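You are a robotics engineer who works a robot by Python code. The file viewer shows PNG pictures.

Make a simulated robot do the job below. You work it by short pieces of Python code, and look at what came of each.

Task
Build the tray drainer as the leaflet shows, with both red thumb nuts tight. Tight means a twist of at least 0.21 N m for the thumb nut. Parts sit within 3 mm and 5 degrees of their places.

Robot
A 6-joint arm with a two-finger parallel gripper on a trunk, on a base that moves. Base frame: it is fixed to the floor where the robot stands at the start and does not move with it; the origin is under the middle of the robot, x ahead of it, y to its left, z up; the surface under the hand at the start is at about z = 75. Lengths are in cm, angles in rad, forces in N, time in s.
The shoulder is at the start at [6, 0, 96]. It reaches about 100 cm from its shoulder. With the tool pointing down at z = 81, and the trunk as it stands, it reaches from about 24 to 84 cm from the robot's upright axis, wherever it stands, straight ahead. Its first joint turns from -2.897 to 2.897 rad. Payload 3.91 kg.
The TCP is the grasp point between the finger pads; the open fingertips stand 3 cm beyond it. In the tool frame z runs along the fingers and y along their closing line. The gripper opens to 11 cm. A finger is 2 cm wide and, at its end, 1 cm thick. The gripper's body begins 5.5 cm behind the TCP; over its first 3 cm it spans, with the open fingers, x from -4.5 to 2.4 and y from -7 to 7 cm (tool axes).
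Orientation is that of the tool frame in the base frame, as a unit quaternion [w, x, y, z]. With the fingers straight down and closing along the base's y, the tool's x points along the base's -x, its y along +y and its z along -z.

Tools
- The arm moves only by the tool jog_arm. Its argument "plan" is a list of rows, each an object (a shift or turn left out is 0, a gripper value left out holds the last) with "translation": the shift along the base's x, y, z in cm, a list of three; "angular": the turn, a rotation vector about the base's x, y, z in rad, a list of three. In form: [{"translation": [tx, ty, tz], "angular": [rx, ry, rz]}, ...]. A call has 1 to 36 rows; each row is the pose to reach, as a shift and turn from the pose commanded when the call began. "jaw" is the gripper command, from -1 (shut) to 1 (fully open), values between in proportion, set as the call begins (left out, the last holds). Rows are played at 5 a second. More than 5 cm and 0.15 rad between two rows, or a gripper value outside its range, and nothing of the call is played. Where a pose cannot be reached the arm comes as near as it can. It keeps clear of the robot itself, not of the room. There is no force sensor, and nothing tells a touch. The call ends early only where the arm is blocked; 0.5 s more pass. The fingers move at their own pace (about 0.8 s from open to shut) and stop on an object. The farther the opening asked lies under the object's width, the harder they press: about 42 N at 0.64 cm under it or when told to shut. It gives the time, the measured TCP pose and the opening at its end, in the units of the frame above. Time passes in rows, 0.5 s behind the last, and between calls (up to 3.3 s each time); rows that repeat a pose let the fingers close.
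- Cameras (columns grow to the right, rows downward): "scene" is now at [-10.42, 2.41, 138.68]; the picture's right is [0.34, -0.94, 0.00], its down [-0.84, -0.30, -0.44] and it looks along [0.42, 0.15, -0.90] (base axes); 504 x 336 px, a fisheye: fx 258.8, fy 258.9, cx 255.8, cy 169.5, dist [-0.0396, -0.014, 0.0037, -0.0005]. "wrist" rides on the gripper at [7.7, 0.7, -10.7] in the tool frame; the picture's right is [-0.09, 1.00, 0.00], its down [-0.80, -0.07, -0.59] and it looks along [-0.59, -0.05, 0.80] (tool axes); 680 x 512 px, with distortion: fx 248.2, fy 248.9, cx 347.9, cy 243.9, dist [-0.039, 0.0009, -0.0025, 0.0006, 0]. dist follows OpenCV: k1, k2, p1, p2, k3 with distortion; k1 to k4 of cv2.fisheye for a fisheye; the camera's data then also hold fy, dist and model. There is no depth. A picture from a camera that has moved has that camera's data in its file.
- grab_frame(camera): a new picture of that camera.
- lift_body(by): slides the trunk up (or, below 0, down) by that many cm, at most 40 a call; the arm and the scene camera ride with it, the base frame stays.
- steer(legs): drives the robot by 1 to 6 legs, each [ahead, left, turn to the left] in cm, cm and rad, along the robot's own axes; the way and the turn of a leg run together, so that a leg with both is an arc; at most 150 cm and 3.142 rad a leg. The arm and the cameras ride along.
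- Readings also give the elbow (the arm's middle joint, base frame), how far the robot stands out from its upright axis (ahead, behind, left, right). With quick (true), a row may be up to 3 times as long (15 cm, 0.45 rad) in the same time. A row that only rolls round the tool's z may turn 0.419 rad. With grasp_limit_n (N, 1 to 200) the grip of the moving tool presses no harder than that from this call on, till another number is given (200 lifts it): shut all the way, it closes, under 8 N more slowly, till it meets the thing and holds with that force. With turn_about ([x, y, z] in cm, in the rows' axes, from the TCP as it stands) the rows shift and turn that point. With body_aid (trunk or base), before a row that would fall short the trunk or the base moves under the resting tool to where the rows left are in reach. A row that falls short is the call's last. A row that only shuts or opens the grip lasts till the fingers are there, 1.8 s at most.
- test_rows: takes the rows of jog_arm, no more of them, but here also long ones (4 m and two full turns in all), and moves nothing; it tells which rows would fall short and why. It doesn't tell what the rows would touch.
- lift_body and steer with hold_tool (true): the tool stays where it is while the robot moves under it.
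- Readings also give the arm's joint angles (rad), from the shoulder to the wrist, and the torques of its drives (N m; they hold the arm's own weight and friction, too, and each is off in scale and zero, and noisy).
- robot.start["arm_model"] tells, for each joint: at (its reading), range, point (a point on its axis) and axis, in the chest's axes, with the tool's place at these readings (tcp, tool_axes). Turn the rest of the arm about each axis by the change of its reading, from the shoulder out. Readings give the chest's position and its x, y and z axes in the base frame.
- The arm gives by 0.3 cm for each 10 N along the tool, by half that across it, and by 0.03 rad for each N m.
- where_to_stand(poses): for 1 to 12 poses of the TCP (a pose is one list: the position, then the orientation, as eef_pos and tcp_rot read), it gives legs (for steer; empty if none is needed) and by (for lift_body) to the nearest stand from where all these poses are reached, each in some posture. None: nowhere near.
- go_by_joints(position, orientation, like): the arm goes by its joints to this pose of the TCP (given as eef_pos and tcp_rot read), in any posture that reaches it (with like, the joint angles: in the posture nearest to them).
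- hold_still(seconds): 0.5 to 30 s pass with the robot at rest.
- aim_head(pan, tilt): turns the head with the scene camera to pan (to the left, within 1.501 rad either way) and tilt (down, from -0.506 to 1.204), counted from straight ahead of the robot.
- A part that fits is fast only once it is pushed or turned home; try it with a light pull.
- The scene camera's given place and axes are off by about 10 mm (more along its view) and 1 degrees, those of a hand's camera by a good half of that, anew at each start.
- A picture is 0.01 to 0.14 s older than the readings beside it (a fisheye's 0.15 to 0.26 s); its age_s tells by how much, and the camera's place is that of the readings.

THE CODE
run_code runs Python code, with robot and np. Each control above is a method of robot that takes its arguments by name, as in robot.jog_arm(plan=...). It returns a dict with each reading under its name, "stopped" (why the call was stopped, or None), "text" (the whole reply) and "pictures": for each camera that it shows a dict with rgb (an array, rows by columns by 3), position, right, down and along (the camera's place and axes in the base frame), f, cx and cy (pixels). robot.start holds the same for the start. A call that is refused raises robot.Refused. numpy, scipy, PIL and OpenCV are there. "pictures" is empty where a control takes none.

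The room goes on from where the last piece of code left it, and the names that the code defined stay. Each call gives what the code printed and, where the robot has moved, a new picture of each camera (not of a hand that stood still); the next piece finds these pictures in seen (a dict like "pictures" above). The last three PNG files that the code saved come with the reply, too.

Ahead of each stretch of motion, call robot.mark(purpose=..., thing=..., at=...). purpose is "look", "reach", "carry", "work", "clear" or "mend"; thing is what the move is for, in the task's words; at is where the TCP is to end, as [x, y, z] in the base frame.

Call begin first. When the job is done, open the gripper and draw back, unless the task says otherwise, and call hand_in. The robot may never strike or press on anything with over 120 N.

Request:
begin()

```text
The code runs in /workdir/runs/start0.
time_s: 0.0
eef_pos: [48.3, 18.96, 108.7]
tcp_rot: [0.0, 0.0, 1.0, 0.0]
finger_gap: 11.04
joint angles: [-0.565, 0.361, 0.0, 1.316, 0.0, 1.466, 0.565]
joint torques: [-0.74, -13.36, 0.06, -7.82, -0.66, 0.02, -0.03]
elbow: [14.71, 5.57, 138.01]
trunk travel left (down, up): [-37.5, 16.5]
robot x, y, heading: [-0.14, -0.03, 0.003]
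stands out: [53.2, 28.0, 29.5, 28.0]
chest position: [0.09, 0.03, 95.98]
chest axes: [[1.0, 0.0, -0.0007], [0.0, 1.0, -0.0007], [0.0007, 0.0007, 1.0]]
head pan, tilt: [0.344, 1.112]
at 0 s; pictures: scene, wrist
```

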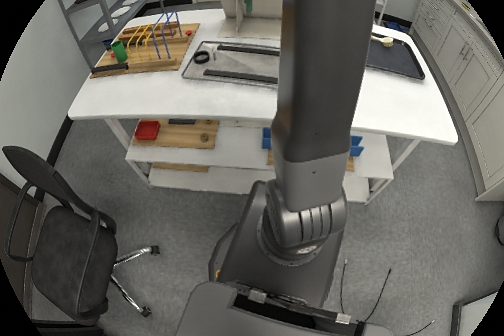

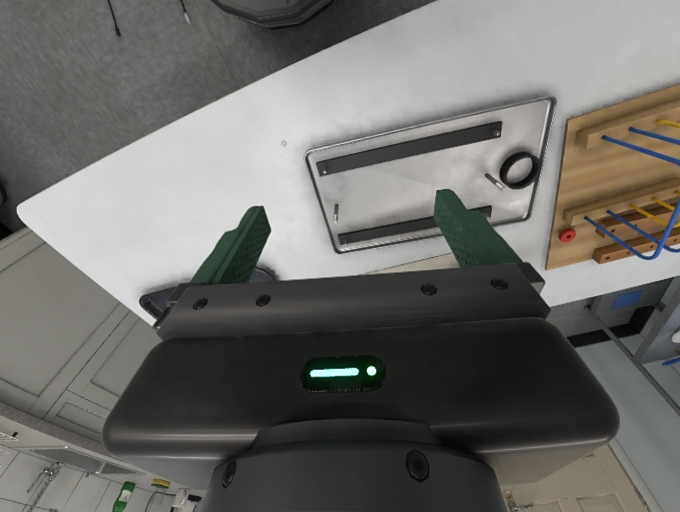

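```python
from PIL import Image
import cv2, json, os
print(robot.start.keys())
for k,v in robot.start.items():
    if k!='pictures': print(k, v)
for c,p in robot.start['pictures'].items():
    print(c,{k:(v if k!='rgb' else v.shape) for k,v in p.items()})
def up(p,name,box=None,s=3):
    im=Image.fromarray(p['rgb'] if isinstance(p,dict) else p)
    if box: im=im.crop(box)
    im=im.resize((int(im.width*s),int(im.height*s)),Image.LANCZOS); im.save(name)
up(robot.start['pictures']['scene'],'s.png',(60,0,460,170),4)
up(robot.start['pictures']['wrist'],'w.png',(280,50,680,320),4)
print(os.getcwd(), os.listdir('.'))
```

```text
dict_keys(['stopped', 'text', 'time_s', 'eef_pos', 'tcp_rot', 'finger_gap', 'joint angles', 'joint torques', 'elbow', 'trunk travel left (down, up)', 'robot x, y, heading', 'stands out', 'chest position', 'chest axes', 'head pan, tilt', 'pictures', 'arm_model'])
stopped None
text time_s: 0.0
eef_pos: [48.3, 18.96, 108.7]
tcp_rot: [0.0, 0.0, 1.0, 0.0]
finger_gap: 11.04
joint angles: [-0.565, 0.361, 0.0, 1.316, 0.0, 1.466, 0.565]
joint torques: [-0.74, -13.36, 0.06, -7.82, -0.66, 0.02, -0.03]
elbow: [14.71, 5.57, 138.01]
trunk travel left (down, up): [-37.5, 16.5]
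robot x, y, heading: [-0.14, -0.03, 0.003]
stands out: [53.2, 28.0, 29.5, 28.0]
chest position: [0.09, 0.03, 95.98]
chest axes: [[1.0, 0.0, -0.0007], [0.0, 1.0, -0.0007], [0.0007, 0.0007, 1.0]]
head pan, tilt: [0.344, 1.112]
time_s 0.0
eef_pos [48.3, 18.96, 108.7]
tcp_rot [0.0, 0.0, 1.0, 0.0]
finger_gap 11.04
joint angles [-0.565, 0.361, 0.0, 1.316, 0.0, 1.466, 0.565]
joint torques [-0.74, -13.36, 0.06, -7.82, -0.66, 0.02, -0.03]
elbow [14.71, 5.57, 138.01]
trunk travel left (down, up) [-37.5, 16.5]
robot x, y, heading [-0.14, -0.03, 0.003]
stands out [53.2, 28.0, 29.5, 28.0]
chest position [0.09, 0.03, 95.98]
chest axes [[1.0, 0.0, -0.0007], [0.0, 1.0, -0.0007], [0.0007, 0.0007, 1.0]]
head pan, tilt [0.344, 1.112]
arm_model {'at': [-0.56531, 0.36111, 0.0, 1.31511, 0.0, 1.4652, 0.56514], 'range': [[-2.86234, 2.86234], [-1.46608, 2.05949], [0.0, 0.0], [0.03491, 2.6529], [-2.86234, 2.86234], [-2.00713, 2.00713], [-3.00197, 3.00197]], 'point': [[5.95, -0.05, -17.98], [5.94, -0.06, 0.02], [9.78, 2.37, 12.09], [14.79, 5.54, 42.02], [24.02, 11.4, 35.84], [48.07, 18.95, 33.29], [48.07, 18.95, 26.29]], 'axis': [[0.0007, 0.0007, -1.0], [-0.5357, 0.8444, 0.0002], [0.0, 0.0, 0.0], [-0.5357, 0.8444, 0.0002], [0.8398, 0.5328, -0.1044], [-0.5357, 0.8444, 0.0002], [0.0007, 0.0007, -1.0]], 'slides': [False, False, False, False, False, False, False], 'tcp': [48.08, 18.96, 12.79], 'tool_axes': [[-1.0, -0.0001, -0.0007], [-0.0001, 1.0, 0.0007], [0.0007, 0.0007, -1.0]]}
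scene {'position': array([-10.42,   2.41, 138.68]), 'right': array([ 3.366e-01, -9.416e-01,  4.000e-04]), 'down': array([-0.8446, -0.3021, -0.442 ]), 'along': array([ 0.4163,  0.1485, -0.897 ]), 'f': 258.8, 'cx': 255.8, 'cy': 169.5, 'fy': 258.9, 'dist': array([-0.0396, -0.014 ,  0.0037, -0.0005]), 'model': 'fisheye', 'age_s': 0.234, 'rgb': (336, 504, 3)}
wrist {'position': array([ 40.45,  19.74, 119.32]), 'right': array([ 0.0884,  0.996 , -0.0015]), 'down': array([ 0.8009, -0.0702,  0.5947]), 'along': array([ 0.5923, -0.0539, -0.804 ]), 'f': 248.2, 'cx': 347.9, 'cy': 243.9, 'fy': 248.9, 'dist': array([-0.039 ,  0.0009, -0.0025,  0.0006,  0.    ]), 'model': 'radial', 'age_s': 0.046, 'rgb': (512, 680, 3)}
/workdir/runs/start0 ['now.json', '.link', '.new', '.mark', 's.png', 'w.png', '.shown', 'printed.txt', 'pics']
at 0 s; pictures: s.png, w.png
```

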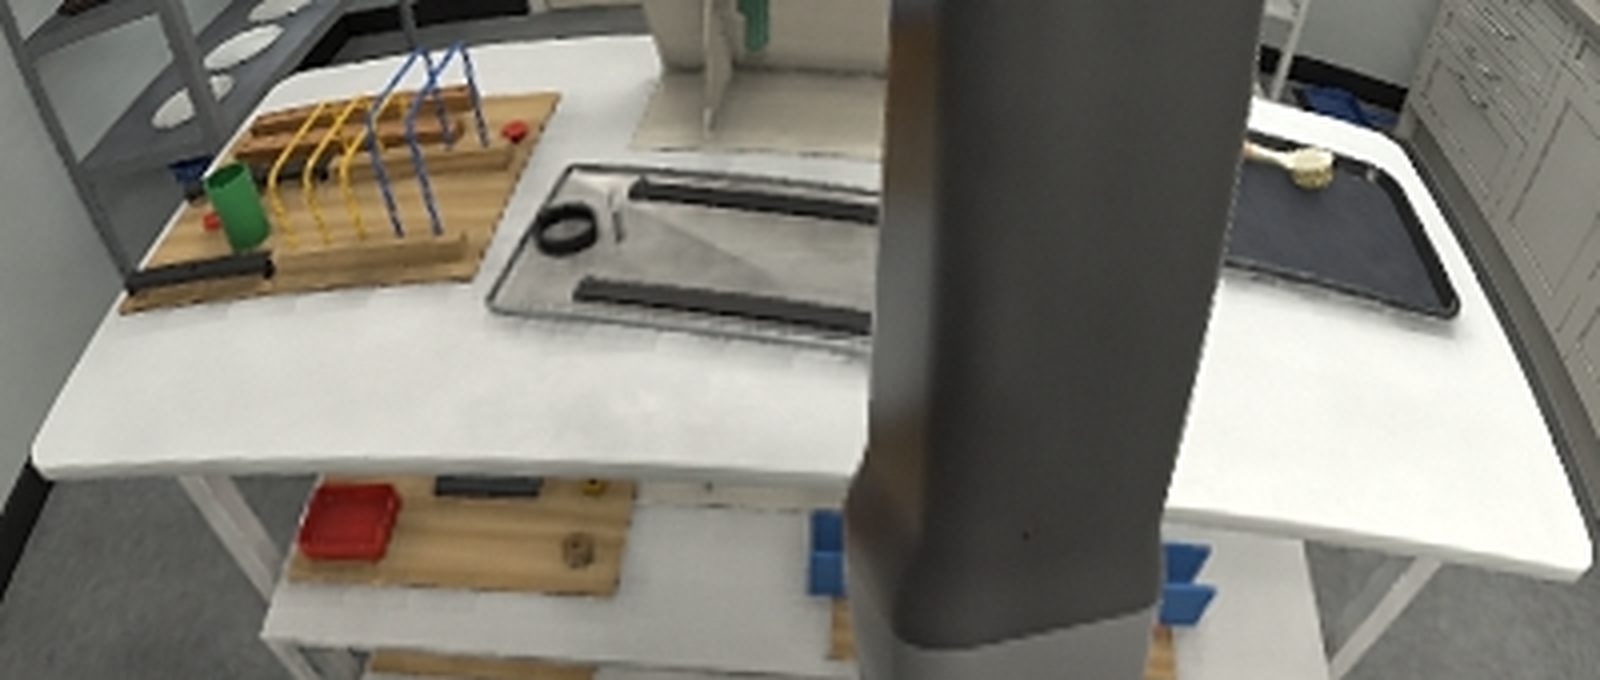

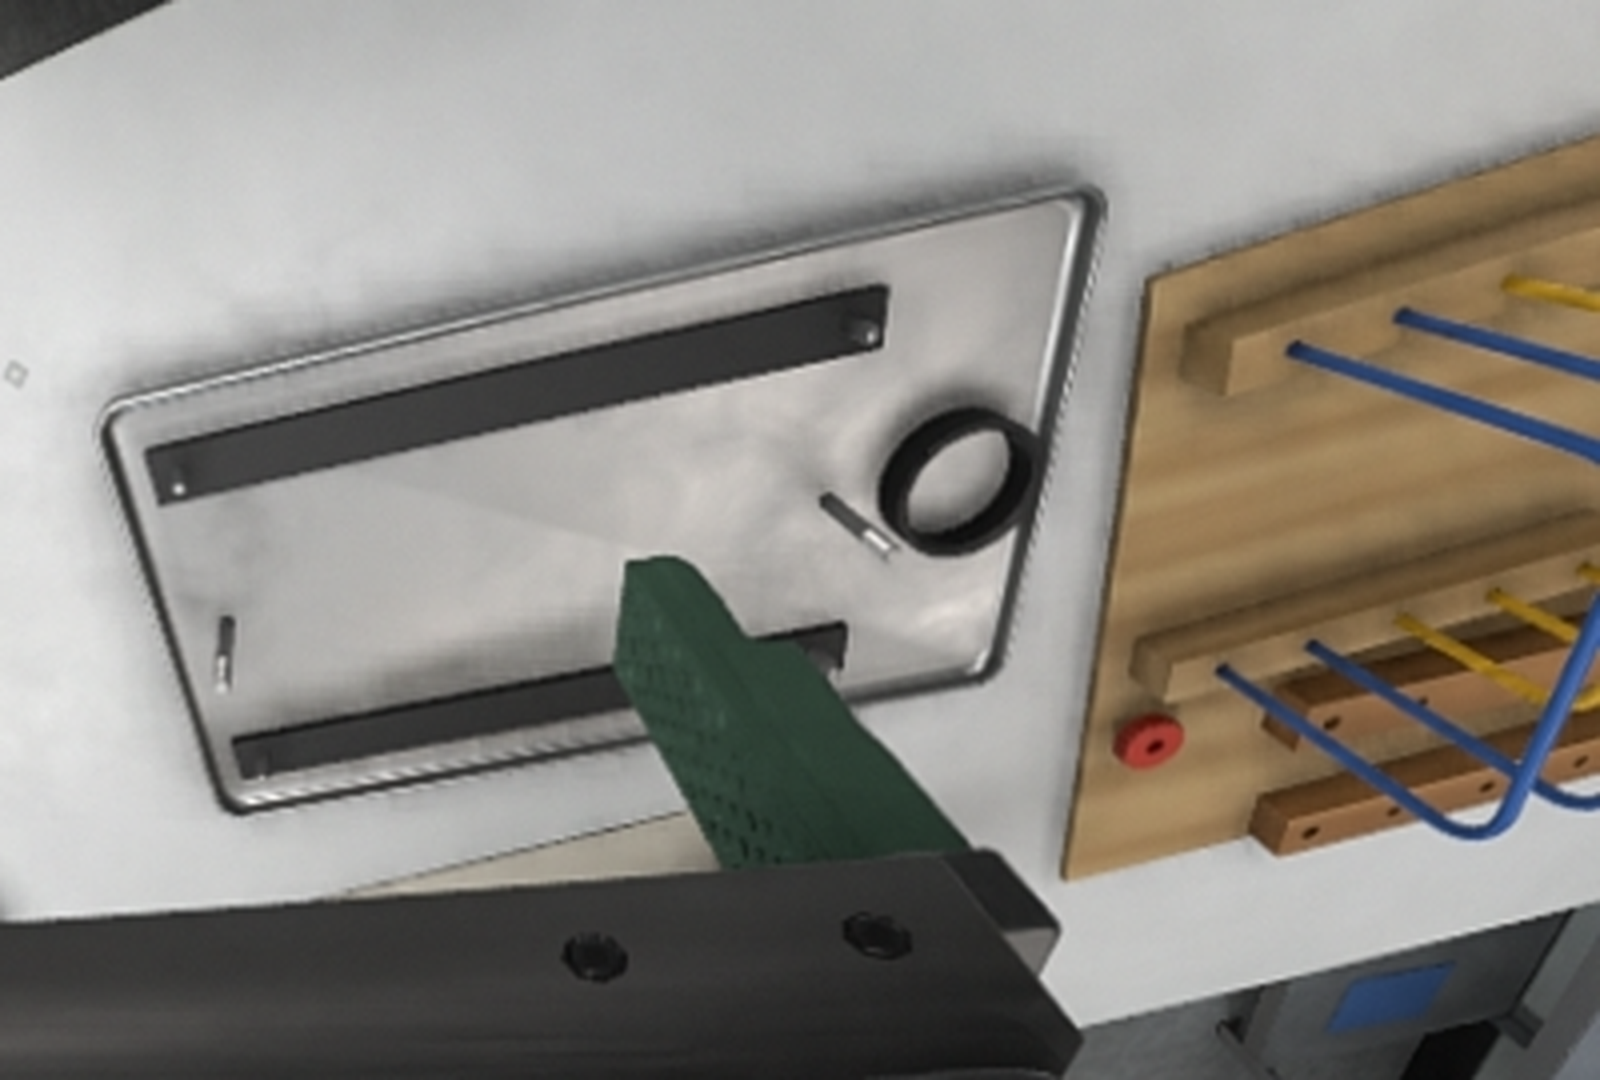

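```python
robot.mark(purpose="look", thing="leaflet", at=[48.3,18.96,108.7])
r=robot.aim_head(pan=0.5, tilt=0.55)
print(r['text'])
g=robot.grab_frame(camera='scene'); p=g['pictures']['scene']
S1=p
print({k:v for k,v in p.items() if k!='rgb'})
up(p,'s.png',None,3)
```

```text
time_s: 1.4
eef_pos: [48.3, 18.93, 108.7]
tcp_rot: [-0.001, 0.0, 1.0, -0.001]
finger_gap: 11.04
joint angles: [-0.565, 0.361, 0.0, 1.316, 0.0, 1.466, 0.565]
joint torques: [-0.43, -13.4, -0.28, -7.45, -0.62, 0.11, -0.07]
elbow: [14.71, 5.57, 138.01]
trunk travel left (down, up): [-37.5, 16.5]
robot x, y, heading: [-0.14, -0.03, 0.003]
stands out: [53.2, 28.0, 29.5, 28.0]
chest position: [0.09, 0.03, 95.98]
chest axes: [[1.0, 0.0, -0.0007], [0.0, 1.0, -0.0007], [0.0007, 0.0007, 1.0]]
head pan, tilt: [0.497, 0.552]
{'position': array([ -7.89,   5.  , 143.62]), 'right': array([ 4.778e-01, -8.785e-01,  3.000e-04]), 'down': array([-0.4608, -0.2508, -0.8513]), 'along': array([ 0.7479,  0.4066, -0.5246]), 'f': 258.8, 'cx': 255.8, 'cy': 169.5, 'fy': 258.9, 'dist': array([-0.0396, -0.014 ,  0.0037, -0.0005]), 'model': 'fisheye', 'age_s': 0.239}
at 1 s; pictures: scene, wrist, s.png
```

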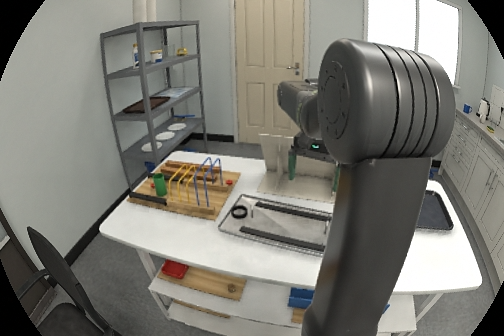

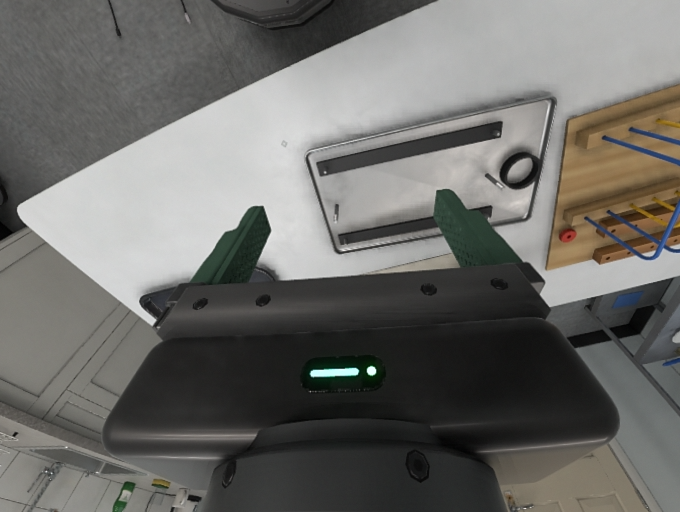

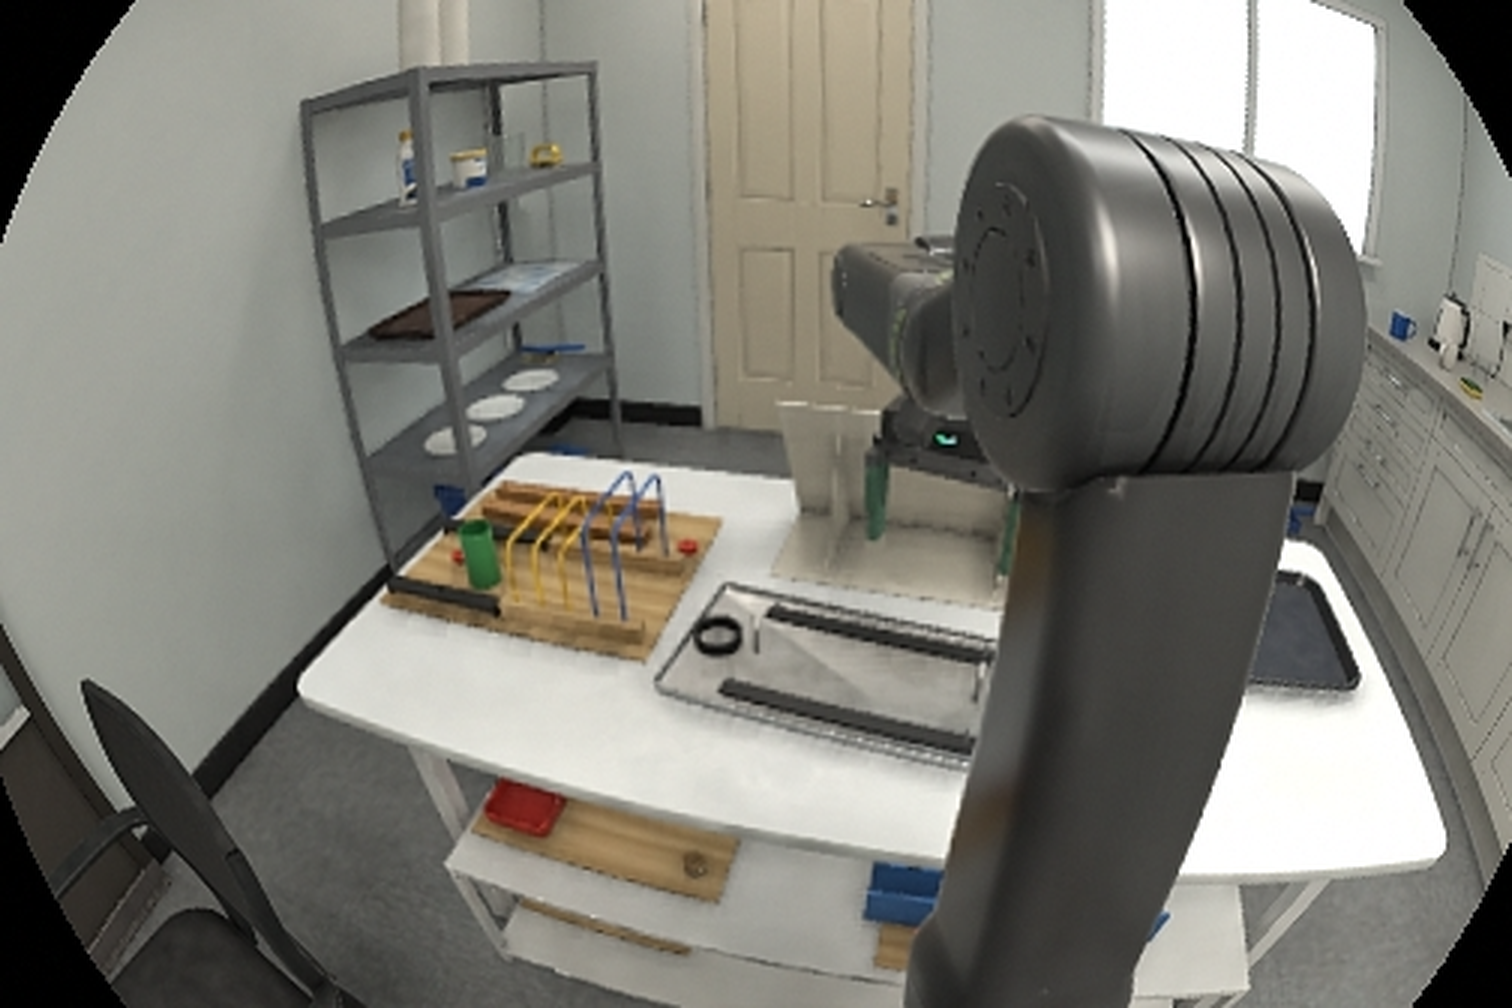

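```python
from scipy.spatial.transform import Rotation as Rot
def camR(p): return np.stack([p['right'],p['down'],p['along']],1)
def K(p): return np.array([[p['f'],0,p['cx']],[0,p['fy'],p['cy']],[0,0,1.]])
def rays(p,uv):
    uv=np.array(uv,float).reshape(-1,1,2)
    if p['model']=='fisheye':
        n=cv2.fisheye.undistortPoints(uv,K(p),np.array(p['dist'],float).reshape(4,1))
    else:
        n=cv2.undistortPointsIter(uv,K(p),np.array(p['dist'],float),None,None,(3,100,1e-9))
    n=n.reshape(-1,2); d=np.c_[n,np.ones(len(n))]@camR(p).T
    return d/np.linalg.norm(d,axis=1,keepdims=True)
def onz(p,uv,z):
    d=rays(p,uv); o=np.array(p['position']); t=(z-o[2])/d[:,2]
    return o+d*t[:,None]
def proj(p,X):
    X=np.array(X,float).reshape(-1,3); c=(X-np.array(p['position']))@camR(p)
    if p['model']=='fisheye':
        r=np.hypot(c[:,0],c[:,1]); th=np.arctan2(r,c[:,2]); k=p['dist']
        td=th*(1+k[0]*th**2+k[1]*th**4+k[2]*th**6+k[3]*th**8)
        x=c[:,0]/np.maximum(r,1e-9)*td; y=c[:,1]/np.maximum(r,1e-9)*td
    else:
        z=np.where(c[:,2]>1e-3,c[:,2],np.nan)
        x=c[:,0]/z; y=c[:,1]/z; r2=x*x+y*y; k1,k2,p1,p2,k3=p['dist']
        f=1+k1*r2+k2*r2**2+k3*r2**3
        x,y=x*f+2*p1*x*y+p2*(r2+2*x*x), y*f+p1*(r2+2*y*y)+2*p2*x*y
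    return np.c_[x*p['f']+p['cx'],y*p['fy']+p['cy']]
def tri(obs):
    A=np.zeros((3,3));b=np.zeros(3)
    for p,uv in obs:
        d=rays(p,uv)[0]; M=np.eye(3)-np.outer(d,d); A+=M; b+=M@np.array(p['position'])
    X=np.linalg.solve(A,b)
    return X,[np.round(proj(p,X)[0]-np.array(uv),1) for p,uv in obs]
def ortho(p,x0,x1,y0,y1,z,res=10):
    # top view: up = +x, left = +y
    xs=np.arange(x1,x0,-1/res); ys=np.arange(y1,y0,-1/res)
    Xg,Yg=np.meshgrid(xs,ys,indexing='ij')
    uv=proj(p,np.c_[Xg.ravel(),Yg.ravel(),np.full(Xg.size,z)]).reshape(*Xg.shape,2).astype(np.float32)
    uv=np.nan_to_num(uv,nan=-10)
    return cv2.remap(p['rgb'],uv[...,0],uv[...,1],cv2.INTER_CUBIC)
def grid(im,x1,y1,res,step=10,col=(255,0,255)):
    im=im.copy(); H,W=im.shape[:2]
    for x in np.arange(np.floor(x1/step)*step,x1-H/res,-step):
        v=int(round((x1-x)*res)); cv2.line(im,(0,v),(14,v),col,1); cv2.putText(im,'%g'%x,(16,v+4),0,0.45,col,1)
        for y in np.arange(np.floor(y1/step)*step,y1-W/res,-step):
            u=int(round((y1-y)*res)); cv2.drawMarker(im,(u,v),col,0,5,1)
    for y in np.arange(np.floor(y1/step)*step,y1-W/res,-step):
        u=int(round((y1-y)*res)); cv2.line(im,(u,0),(u,10),col,1); cv2.putText(im,'%g'%y,(u-8,24),0,0.45,col,1)
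    return im
np.set_printoptions(precision=2,suppress=True,linewidth=150)
W0=robot.start['pictures']['wrist']; S0=robot.start['pictures']['scene']
Image.fromarray(grid(ortho(S1,0,140,-70,130,75,7),140,130,7)).save('a.png')
Image.fromarray(grid(ortho(W0,0,140,-70,130,75,7),140,130,7)).save('b.png')
up(S1,'c.png',(110,100,360,260),6)
```

```text
at 1 s; pictures: a.png, b.png, c.png
```

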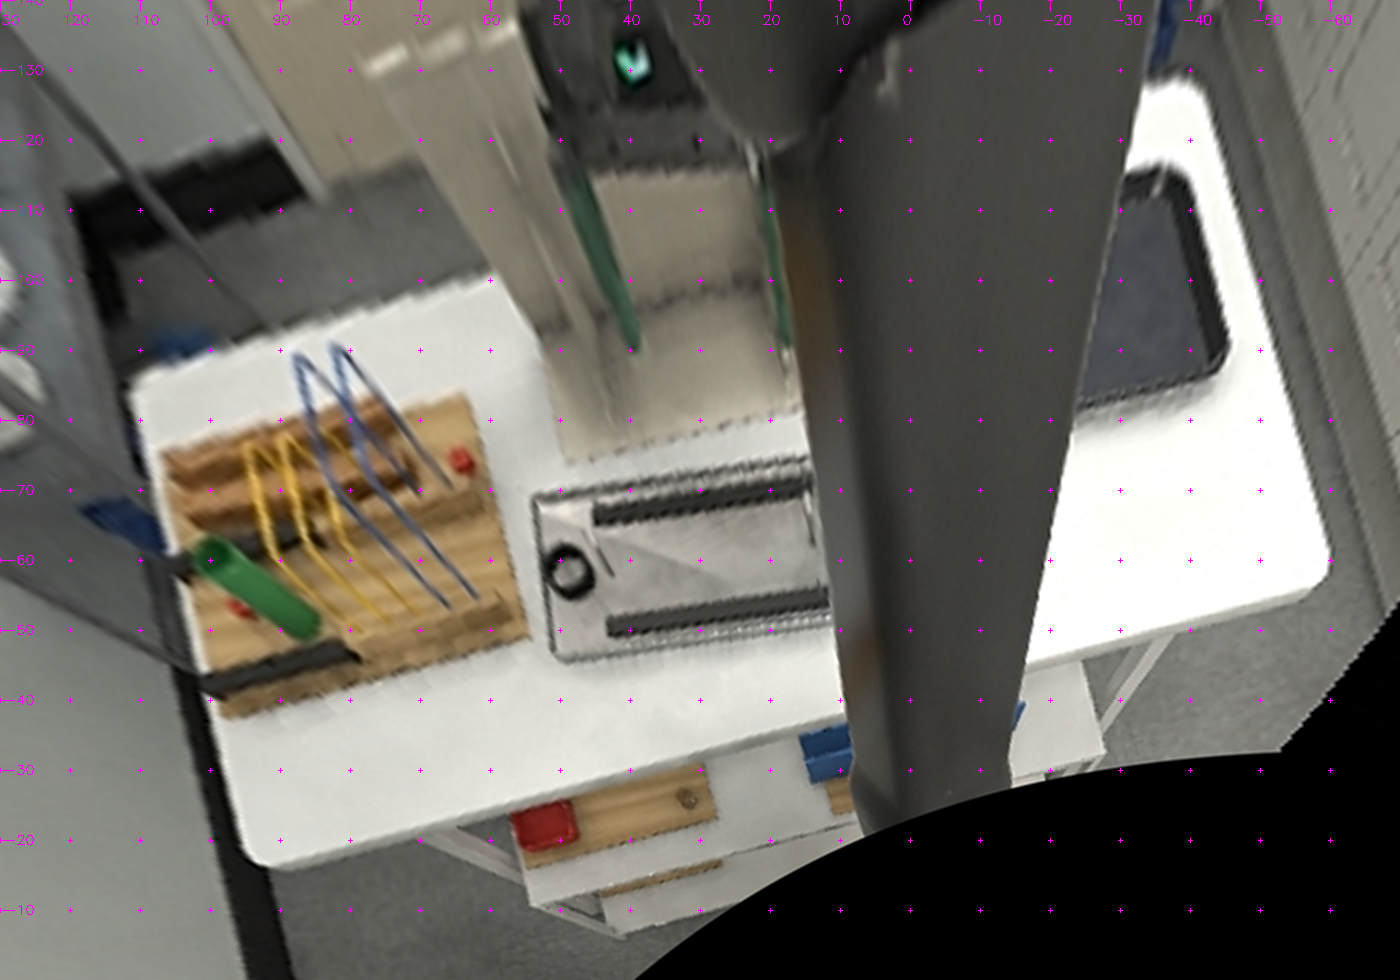

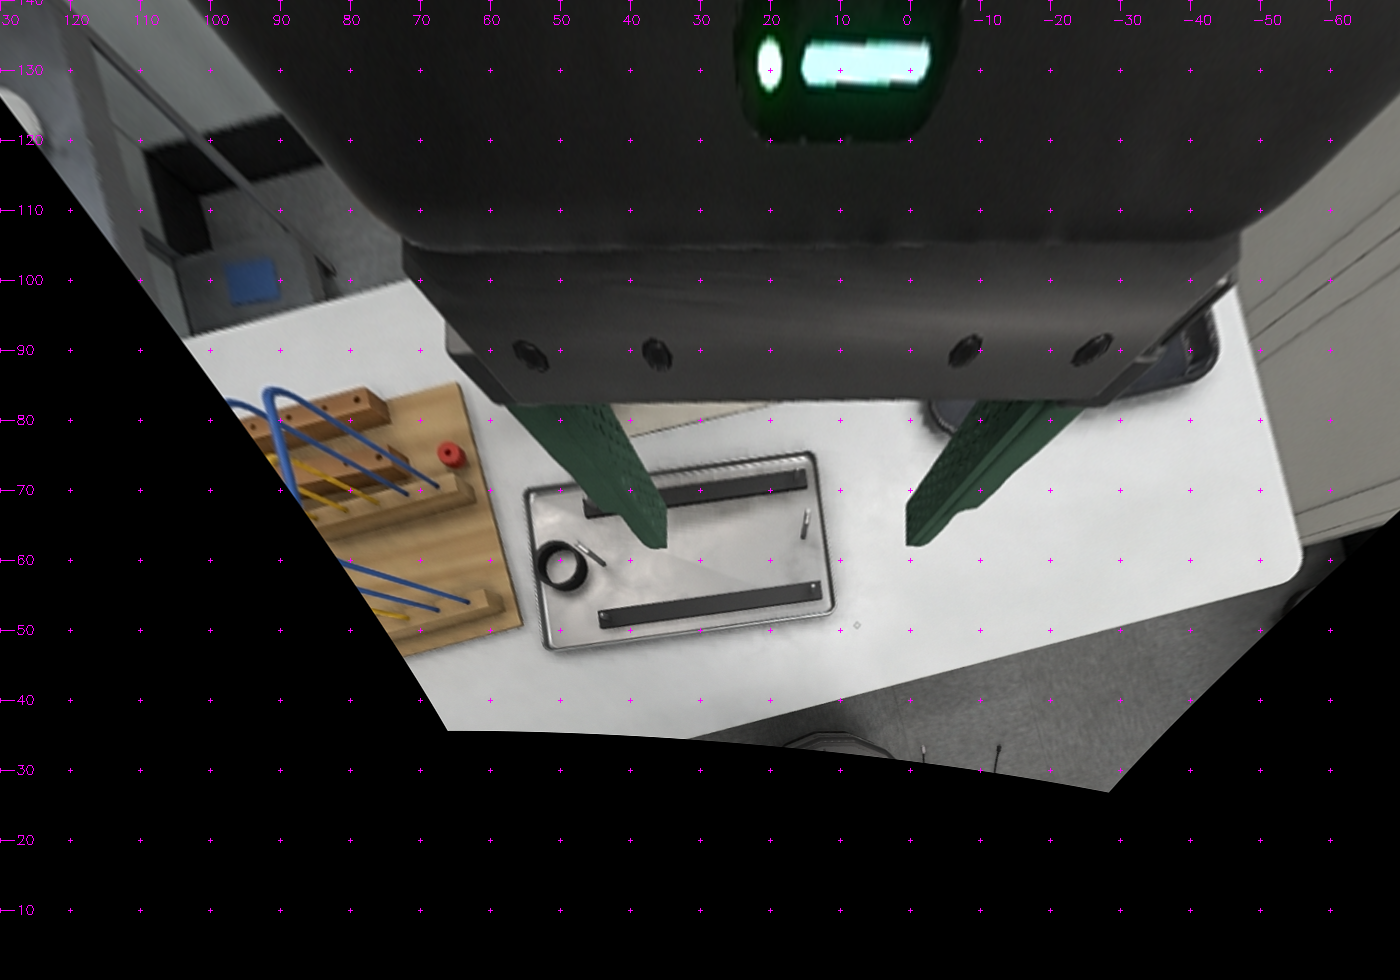

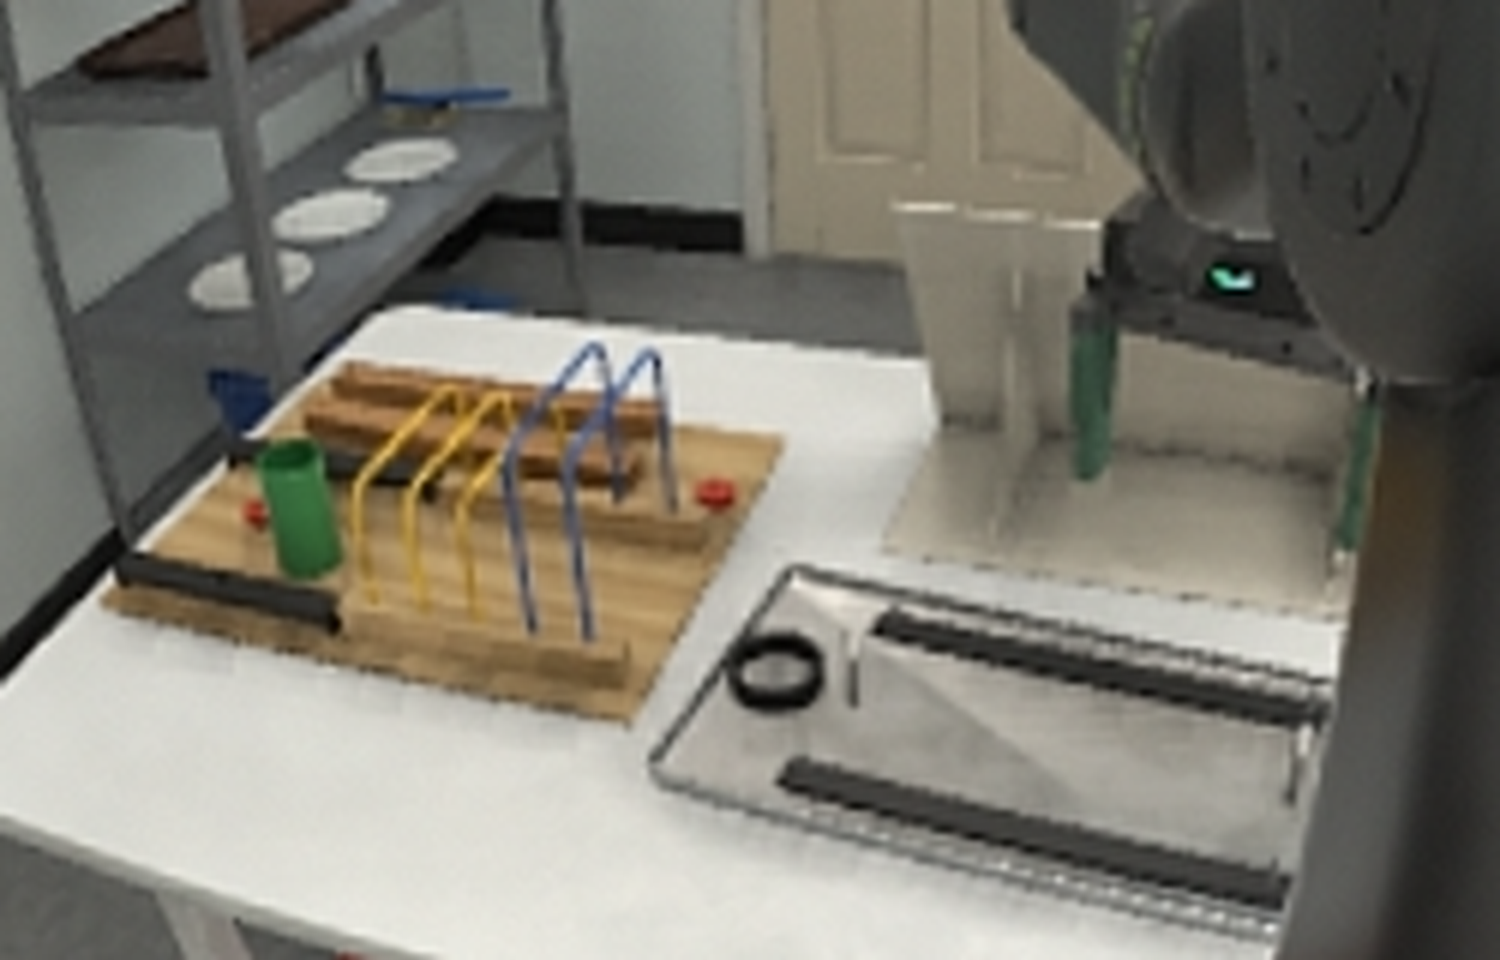

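```python
robot.mark(purpose="look", thing="leaflet", at=[48.3,18.96,108.7])
r=robot.aim_head(pan=-0.6, tilt=0.6)
p=robot.grab_frame(camera='scene')['pictures']['scene']; S2=p
up(p,'s.png',None,3)
a=ortho(S2,-100,300,-250,200,0,3); b=ortho(S1,-100,300,-250,200,0,3)
Image.fromarray(grid(a,300,200,3,50)).save('a.png')
Image.fromarray(grid(b,300,200,3,50)).save('b.png')
```

```text
at 3 s; pictures: scene, wrist, s.png, a.png, b.png
```

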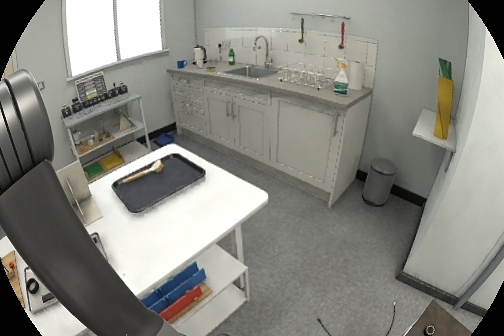

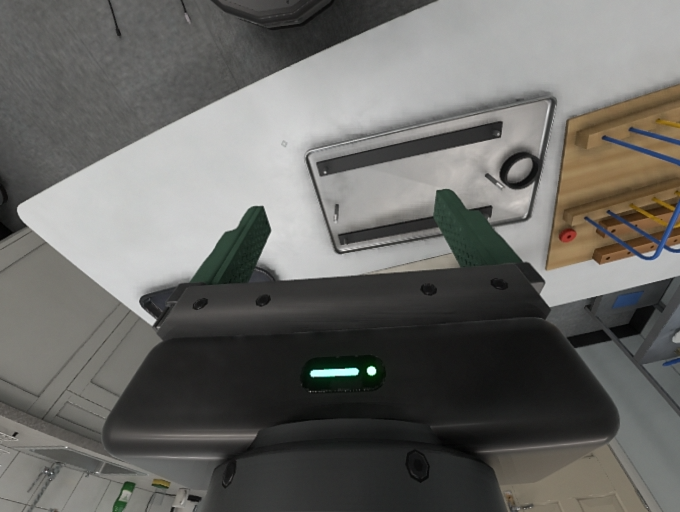

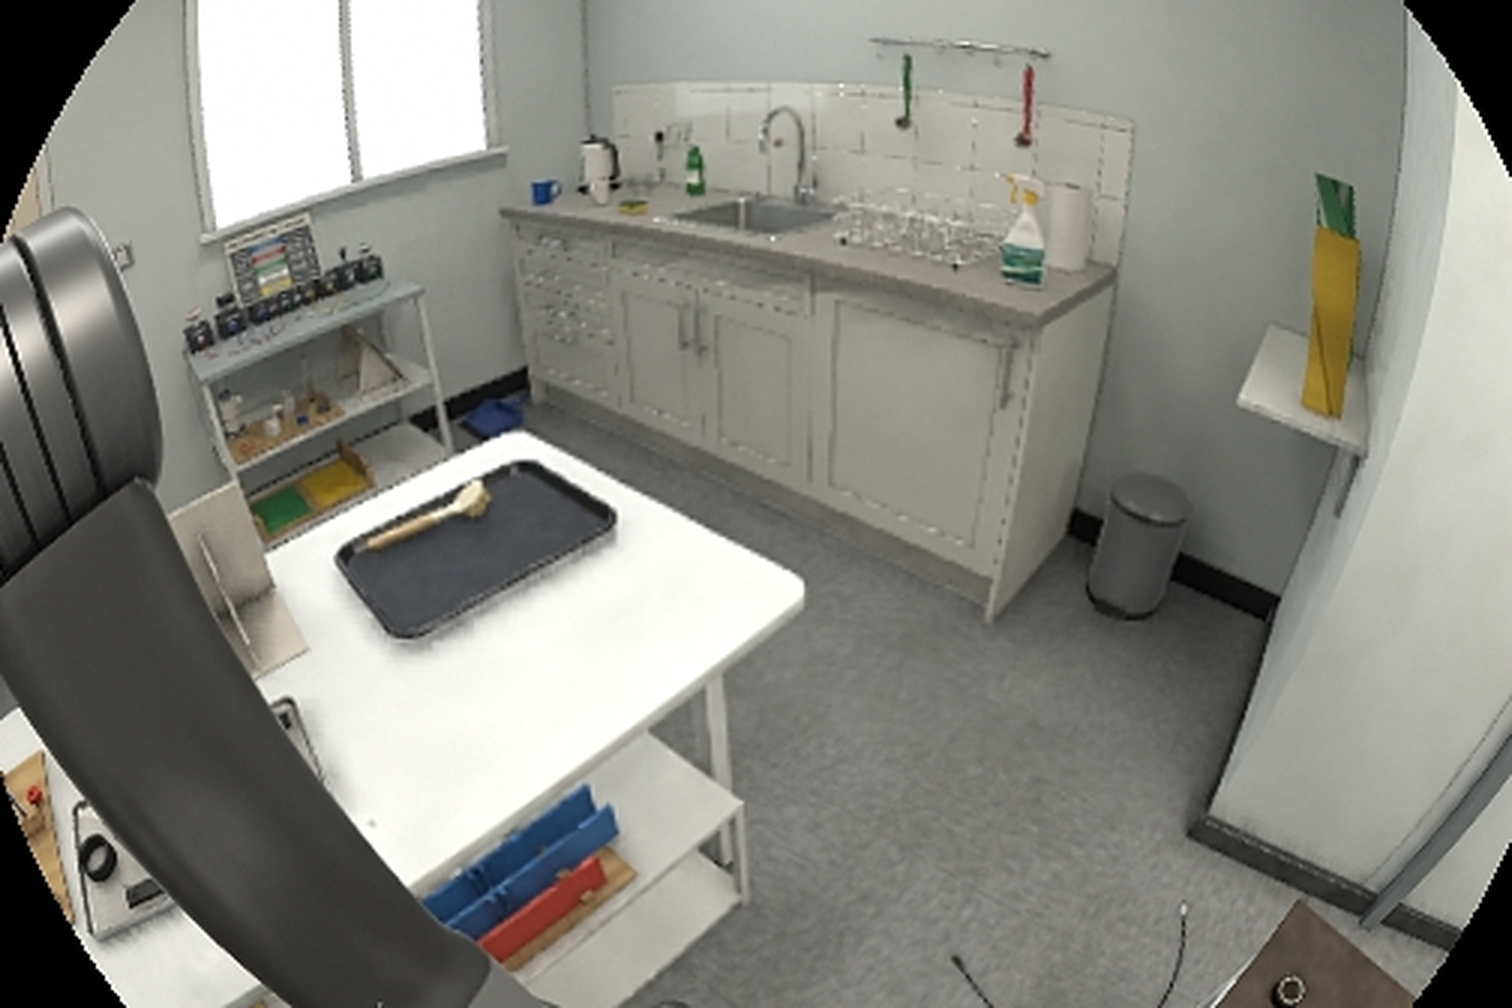

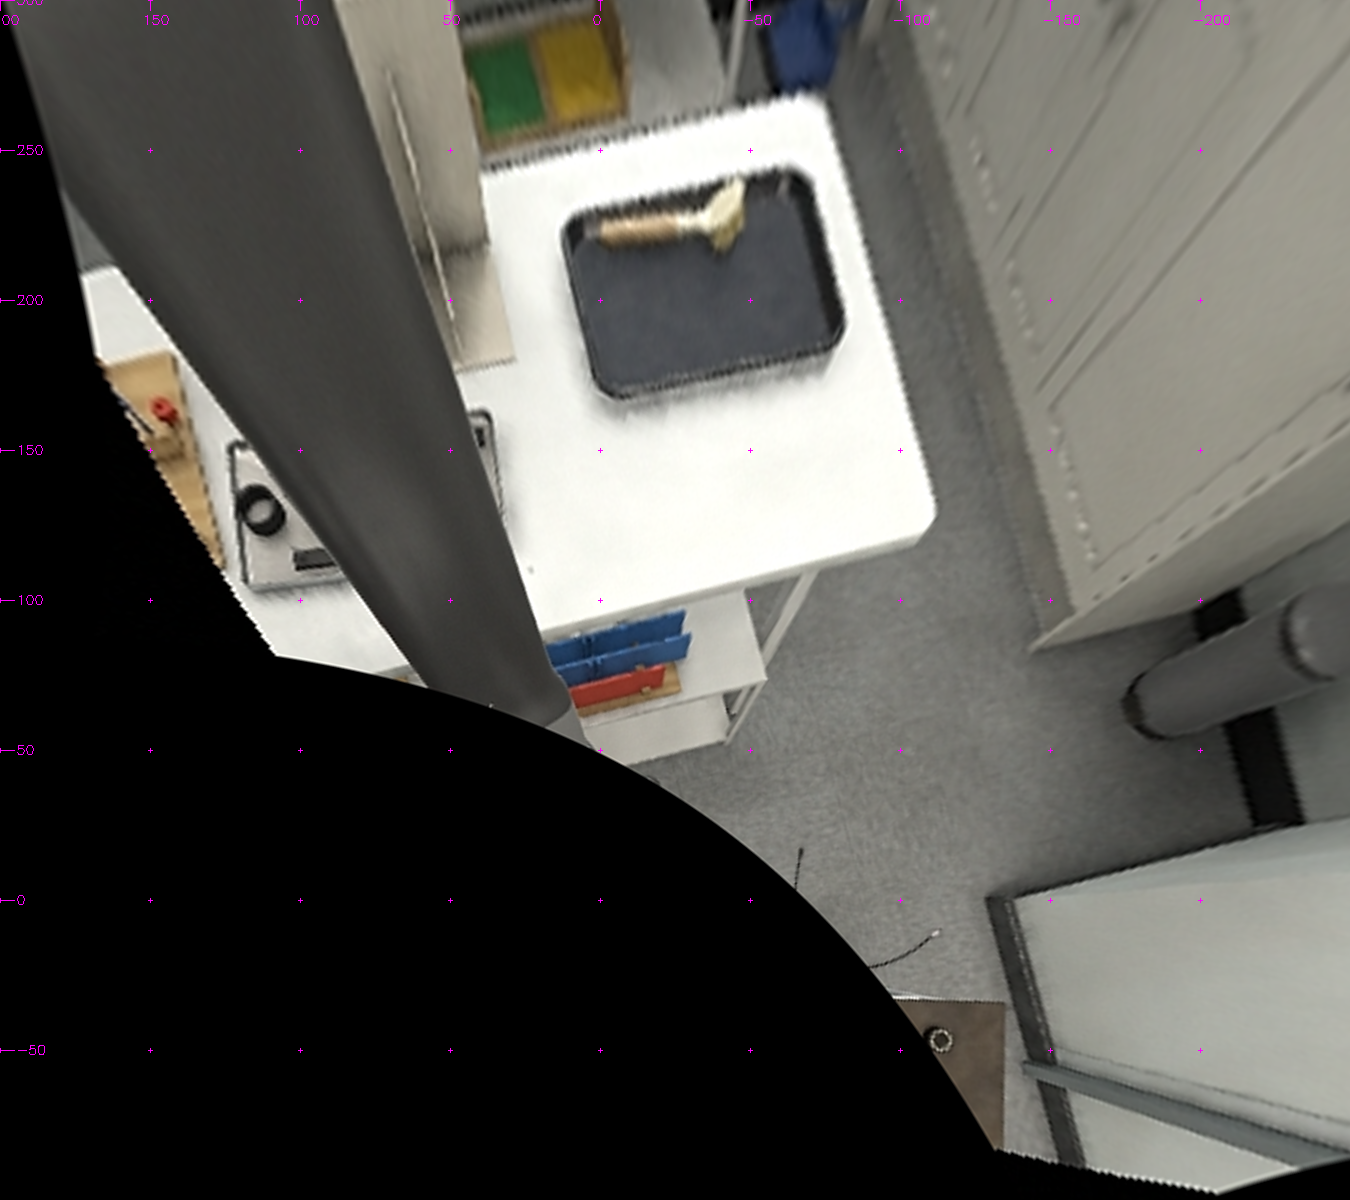

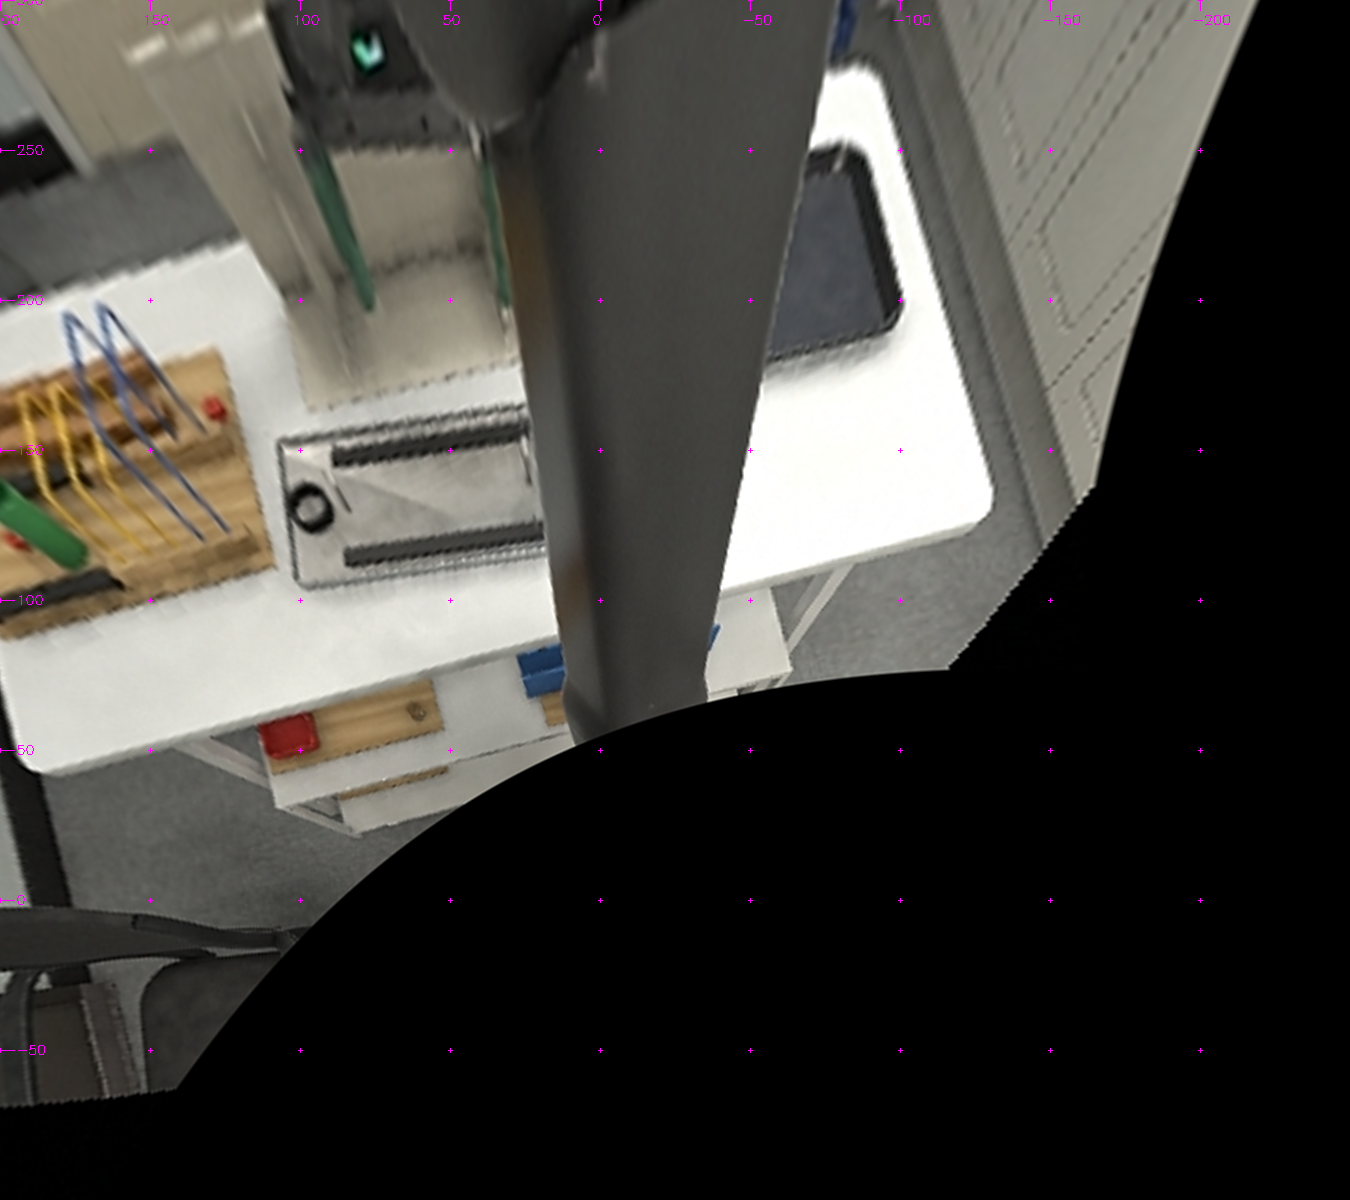

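```python
up(S2,'a.png',(40,140,140,240),10)
up(S1,'b.png',(245,120,345,220),10)
up(S0,'c.png',(280,220,504,336),6)
th=np.radians(15)
def uvw(X):
    X=np.array(X,float).reshape(-1,3); return np.c_[X[:,0]*np.cos(th)+X[:,1]*np.sin(th), -X[:,0]*np.sin(th)+X[:,1]*np.cos(th), X[:,2]]
print(S2['position'])
print('L foot',uvw(onz(S1,[(266.7,171.7),(257.5,191.3)],75.5)))
for z in (88,90,92,94,96,98): print(z,uvw(onz(S1,[(259.2,134.2)],z)),uvw(onz(S2,[(78.3,161)],z)))
print('R foot',uvw(onz(S2,[(91.7,196.7),(102.3,217.3)],75.5)))
print('corners S2',uvw(onz(S2,[(268,195),(172,144),(140,295)],75)))
print('corners S1',uvw(onz(S1,[(481,282),(436,180),(100,228),(174,151)],75)))
print('cab',uvw(onz(S2,[(330,207),(396,277),(177,135),(248,301)],0)))
print('counter',uvw(onz(S2,[(345,108),(167,70)],90)))
print('cable',onz(S0,[(345,260),(390,270),(433,322)],0),onz(S2,[(318,319),(395,302)],0),onz(W0,[(118,35),(187,20)],0))
```

```text
[ -8.6   -5.62 143.13]
L foot [[100.39  27.    75.5 ]
 [ 83.45  27.7   75.5 ]]
88 [[116.56  34.59  88.  ]] [[113.79 -13.09  88.  ]]
90 [[112.14  33.6   90.  ]] [[109.31 -12.73  90.  ]]
92 [[107.72  32.6   92.  ]] [[104.82 -12.38  92.  ]]
94 [[103.3  31.6  94. ]] [[100.34 -12.02  94.  ]]
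96 [[98.88 30.61 96.  ]] [[ 95.86 -11.66  96.  ]]
98 [[94.47 29.61 98.  ]] [[ 91.38 -11.3   98.  ]]
R foot [[ 97.92 -11.37  75.5 ]
 [ 79.83 -10.4   75.5 ]]
corners S2 [[ 39.04 -68.08  75.  ]
 [108.05 -67.27  75.  ]
 [ 37.73  -4.78  75.  ]]
corners S1 [[ 41.06 -72.38  75.  ]
 [115.19 -71.56  75.  ]
 [ 41.04  85.6   75.  ]
 [110.96  85.46  75.  ]]
cab [[  42.87 -160.35    0.  ]
 [ -32.73 -125.35    0.  ]
 [ 253.33 -155.89    0.  ]
 [  39.32  -53.67    0.  ]]
counter [[  42.43 -149.52   90.  ]
 [ 236.86 -144.28   90.  ]]
cable [[  18.    -39.93    0.  ]
 [  18.8   -70.3     0.  ]
 [  -9.65 -116.61    0.  ]] [[  16.81  -66.98    0.  ]
 [ -11.16 -112.55    0.  ]] [[ 21.75 -67.76   0.  ]
 [ 21.08 -38.62   0.  ]]
at 3 s; pictures: a.png, b.png, c.png
```

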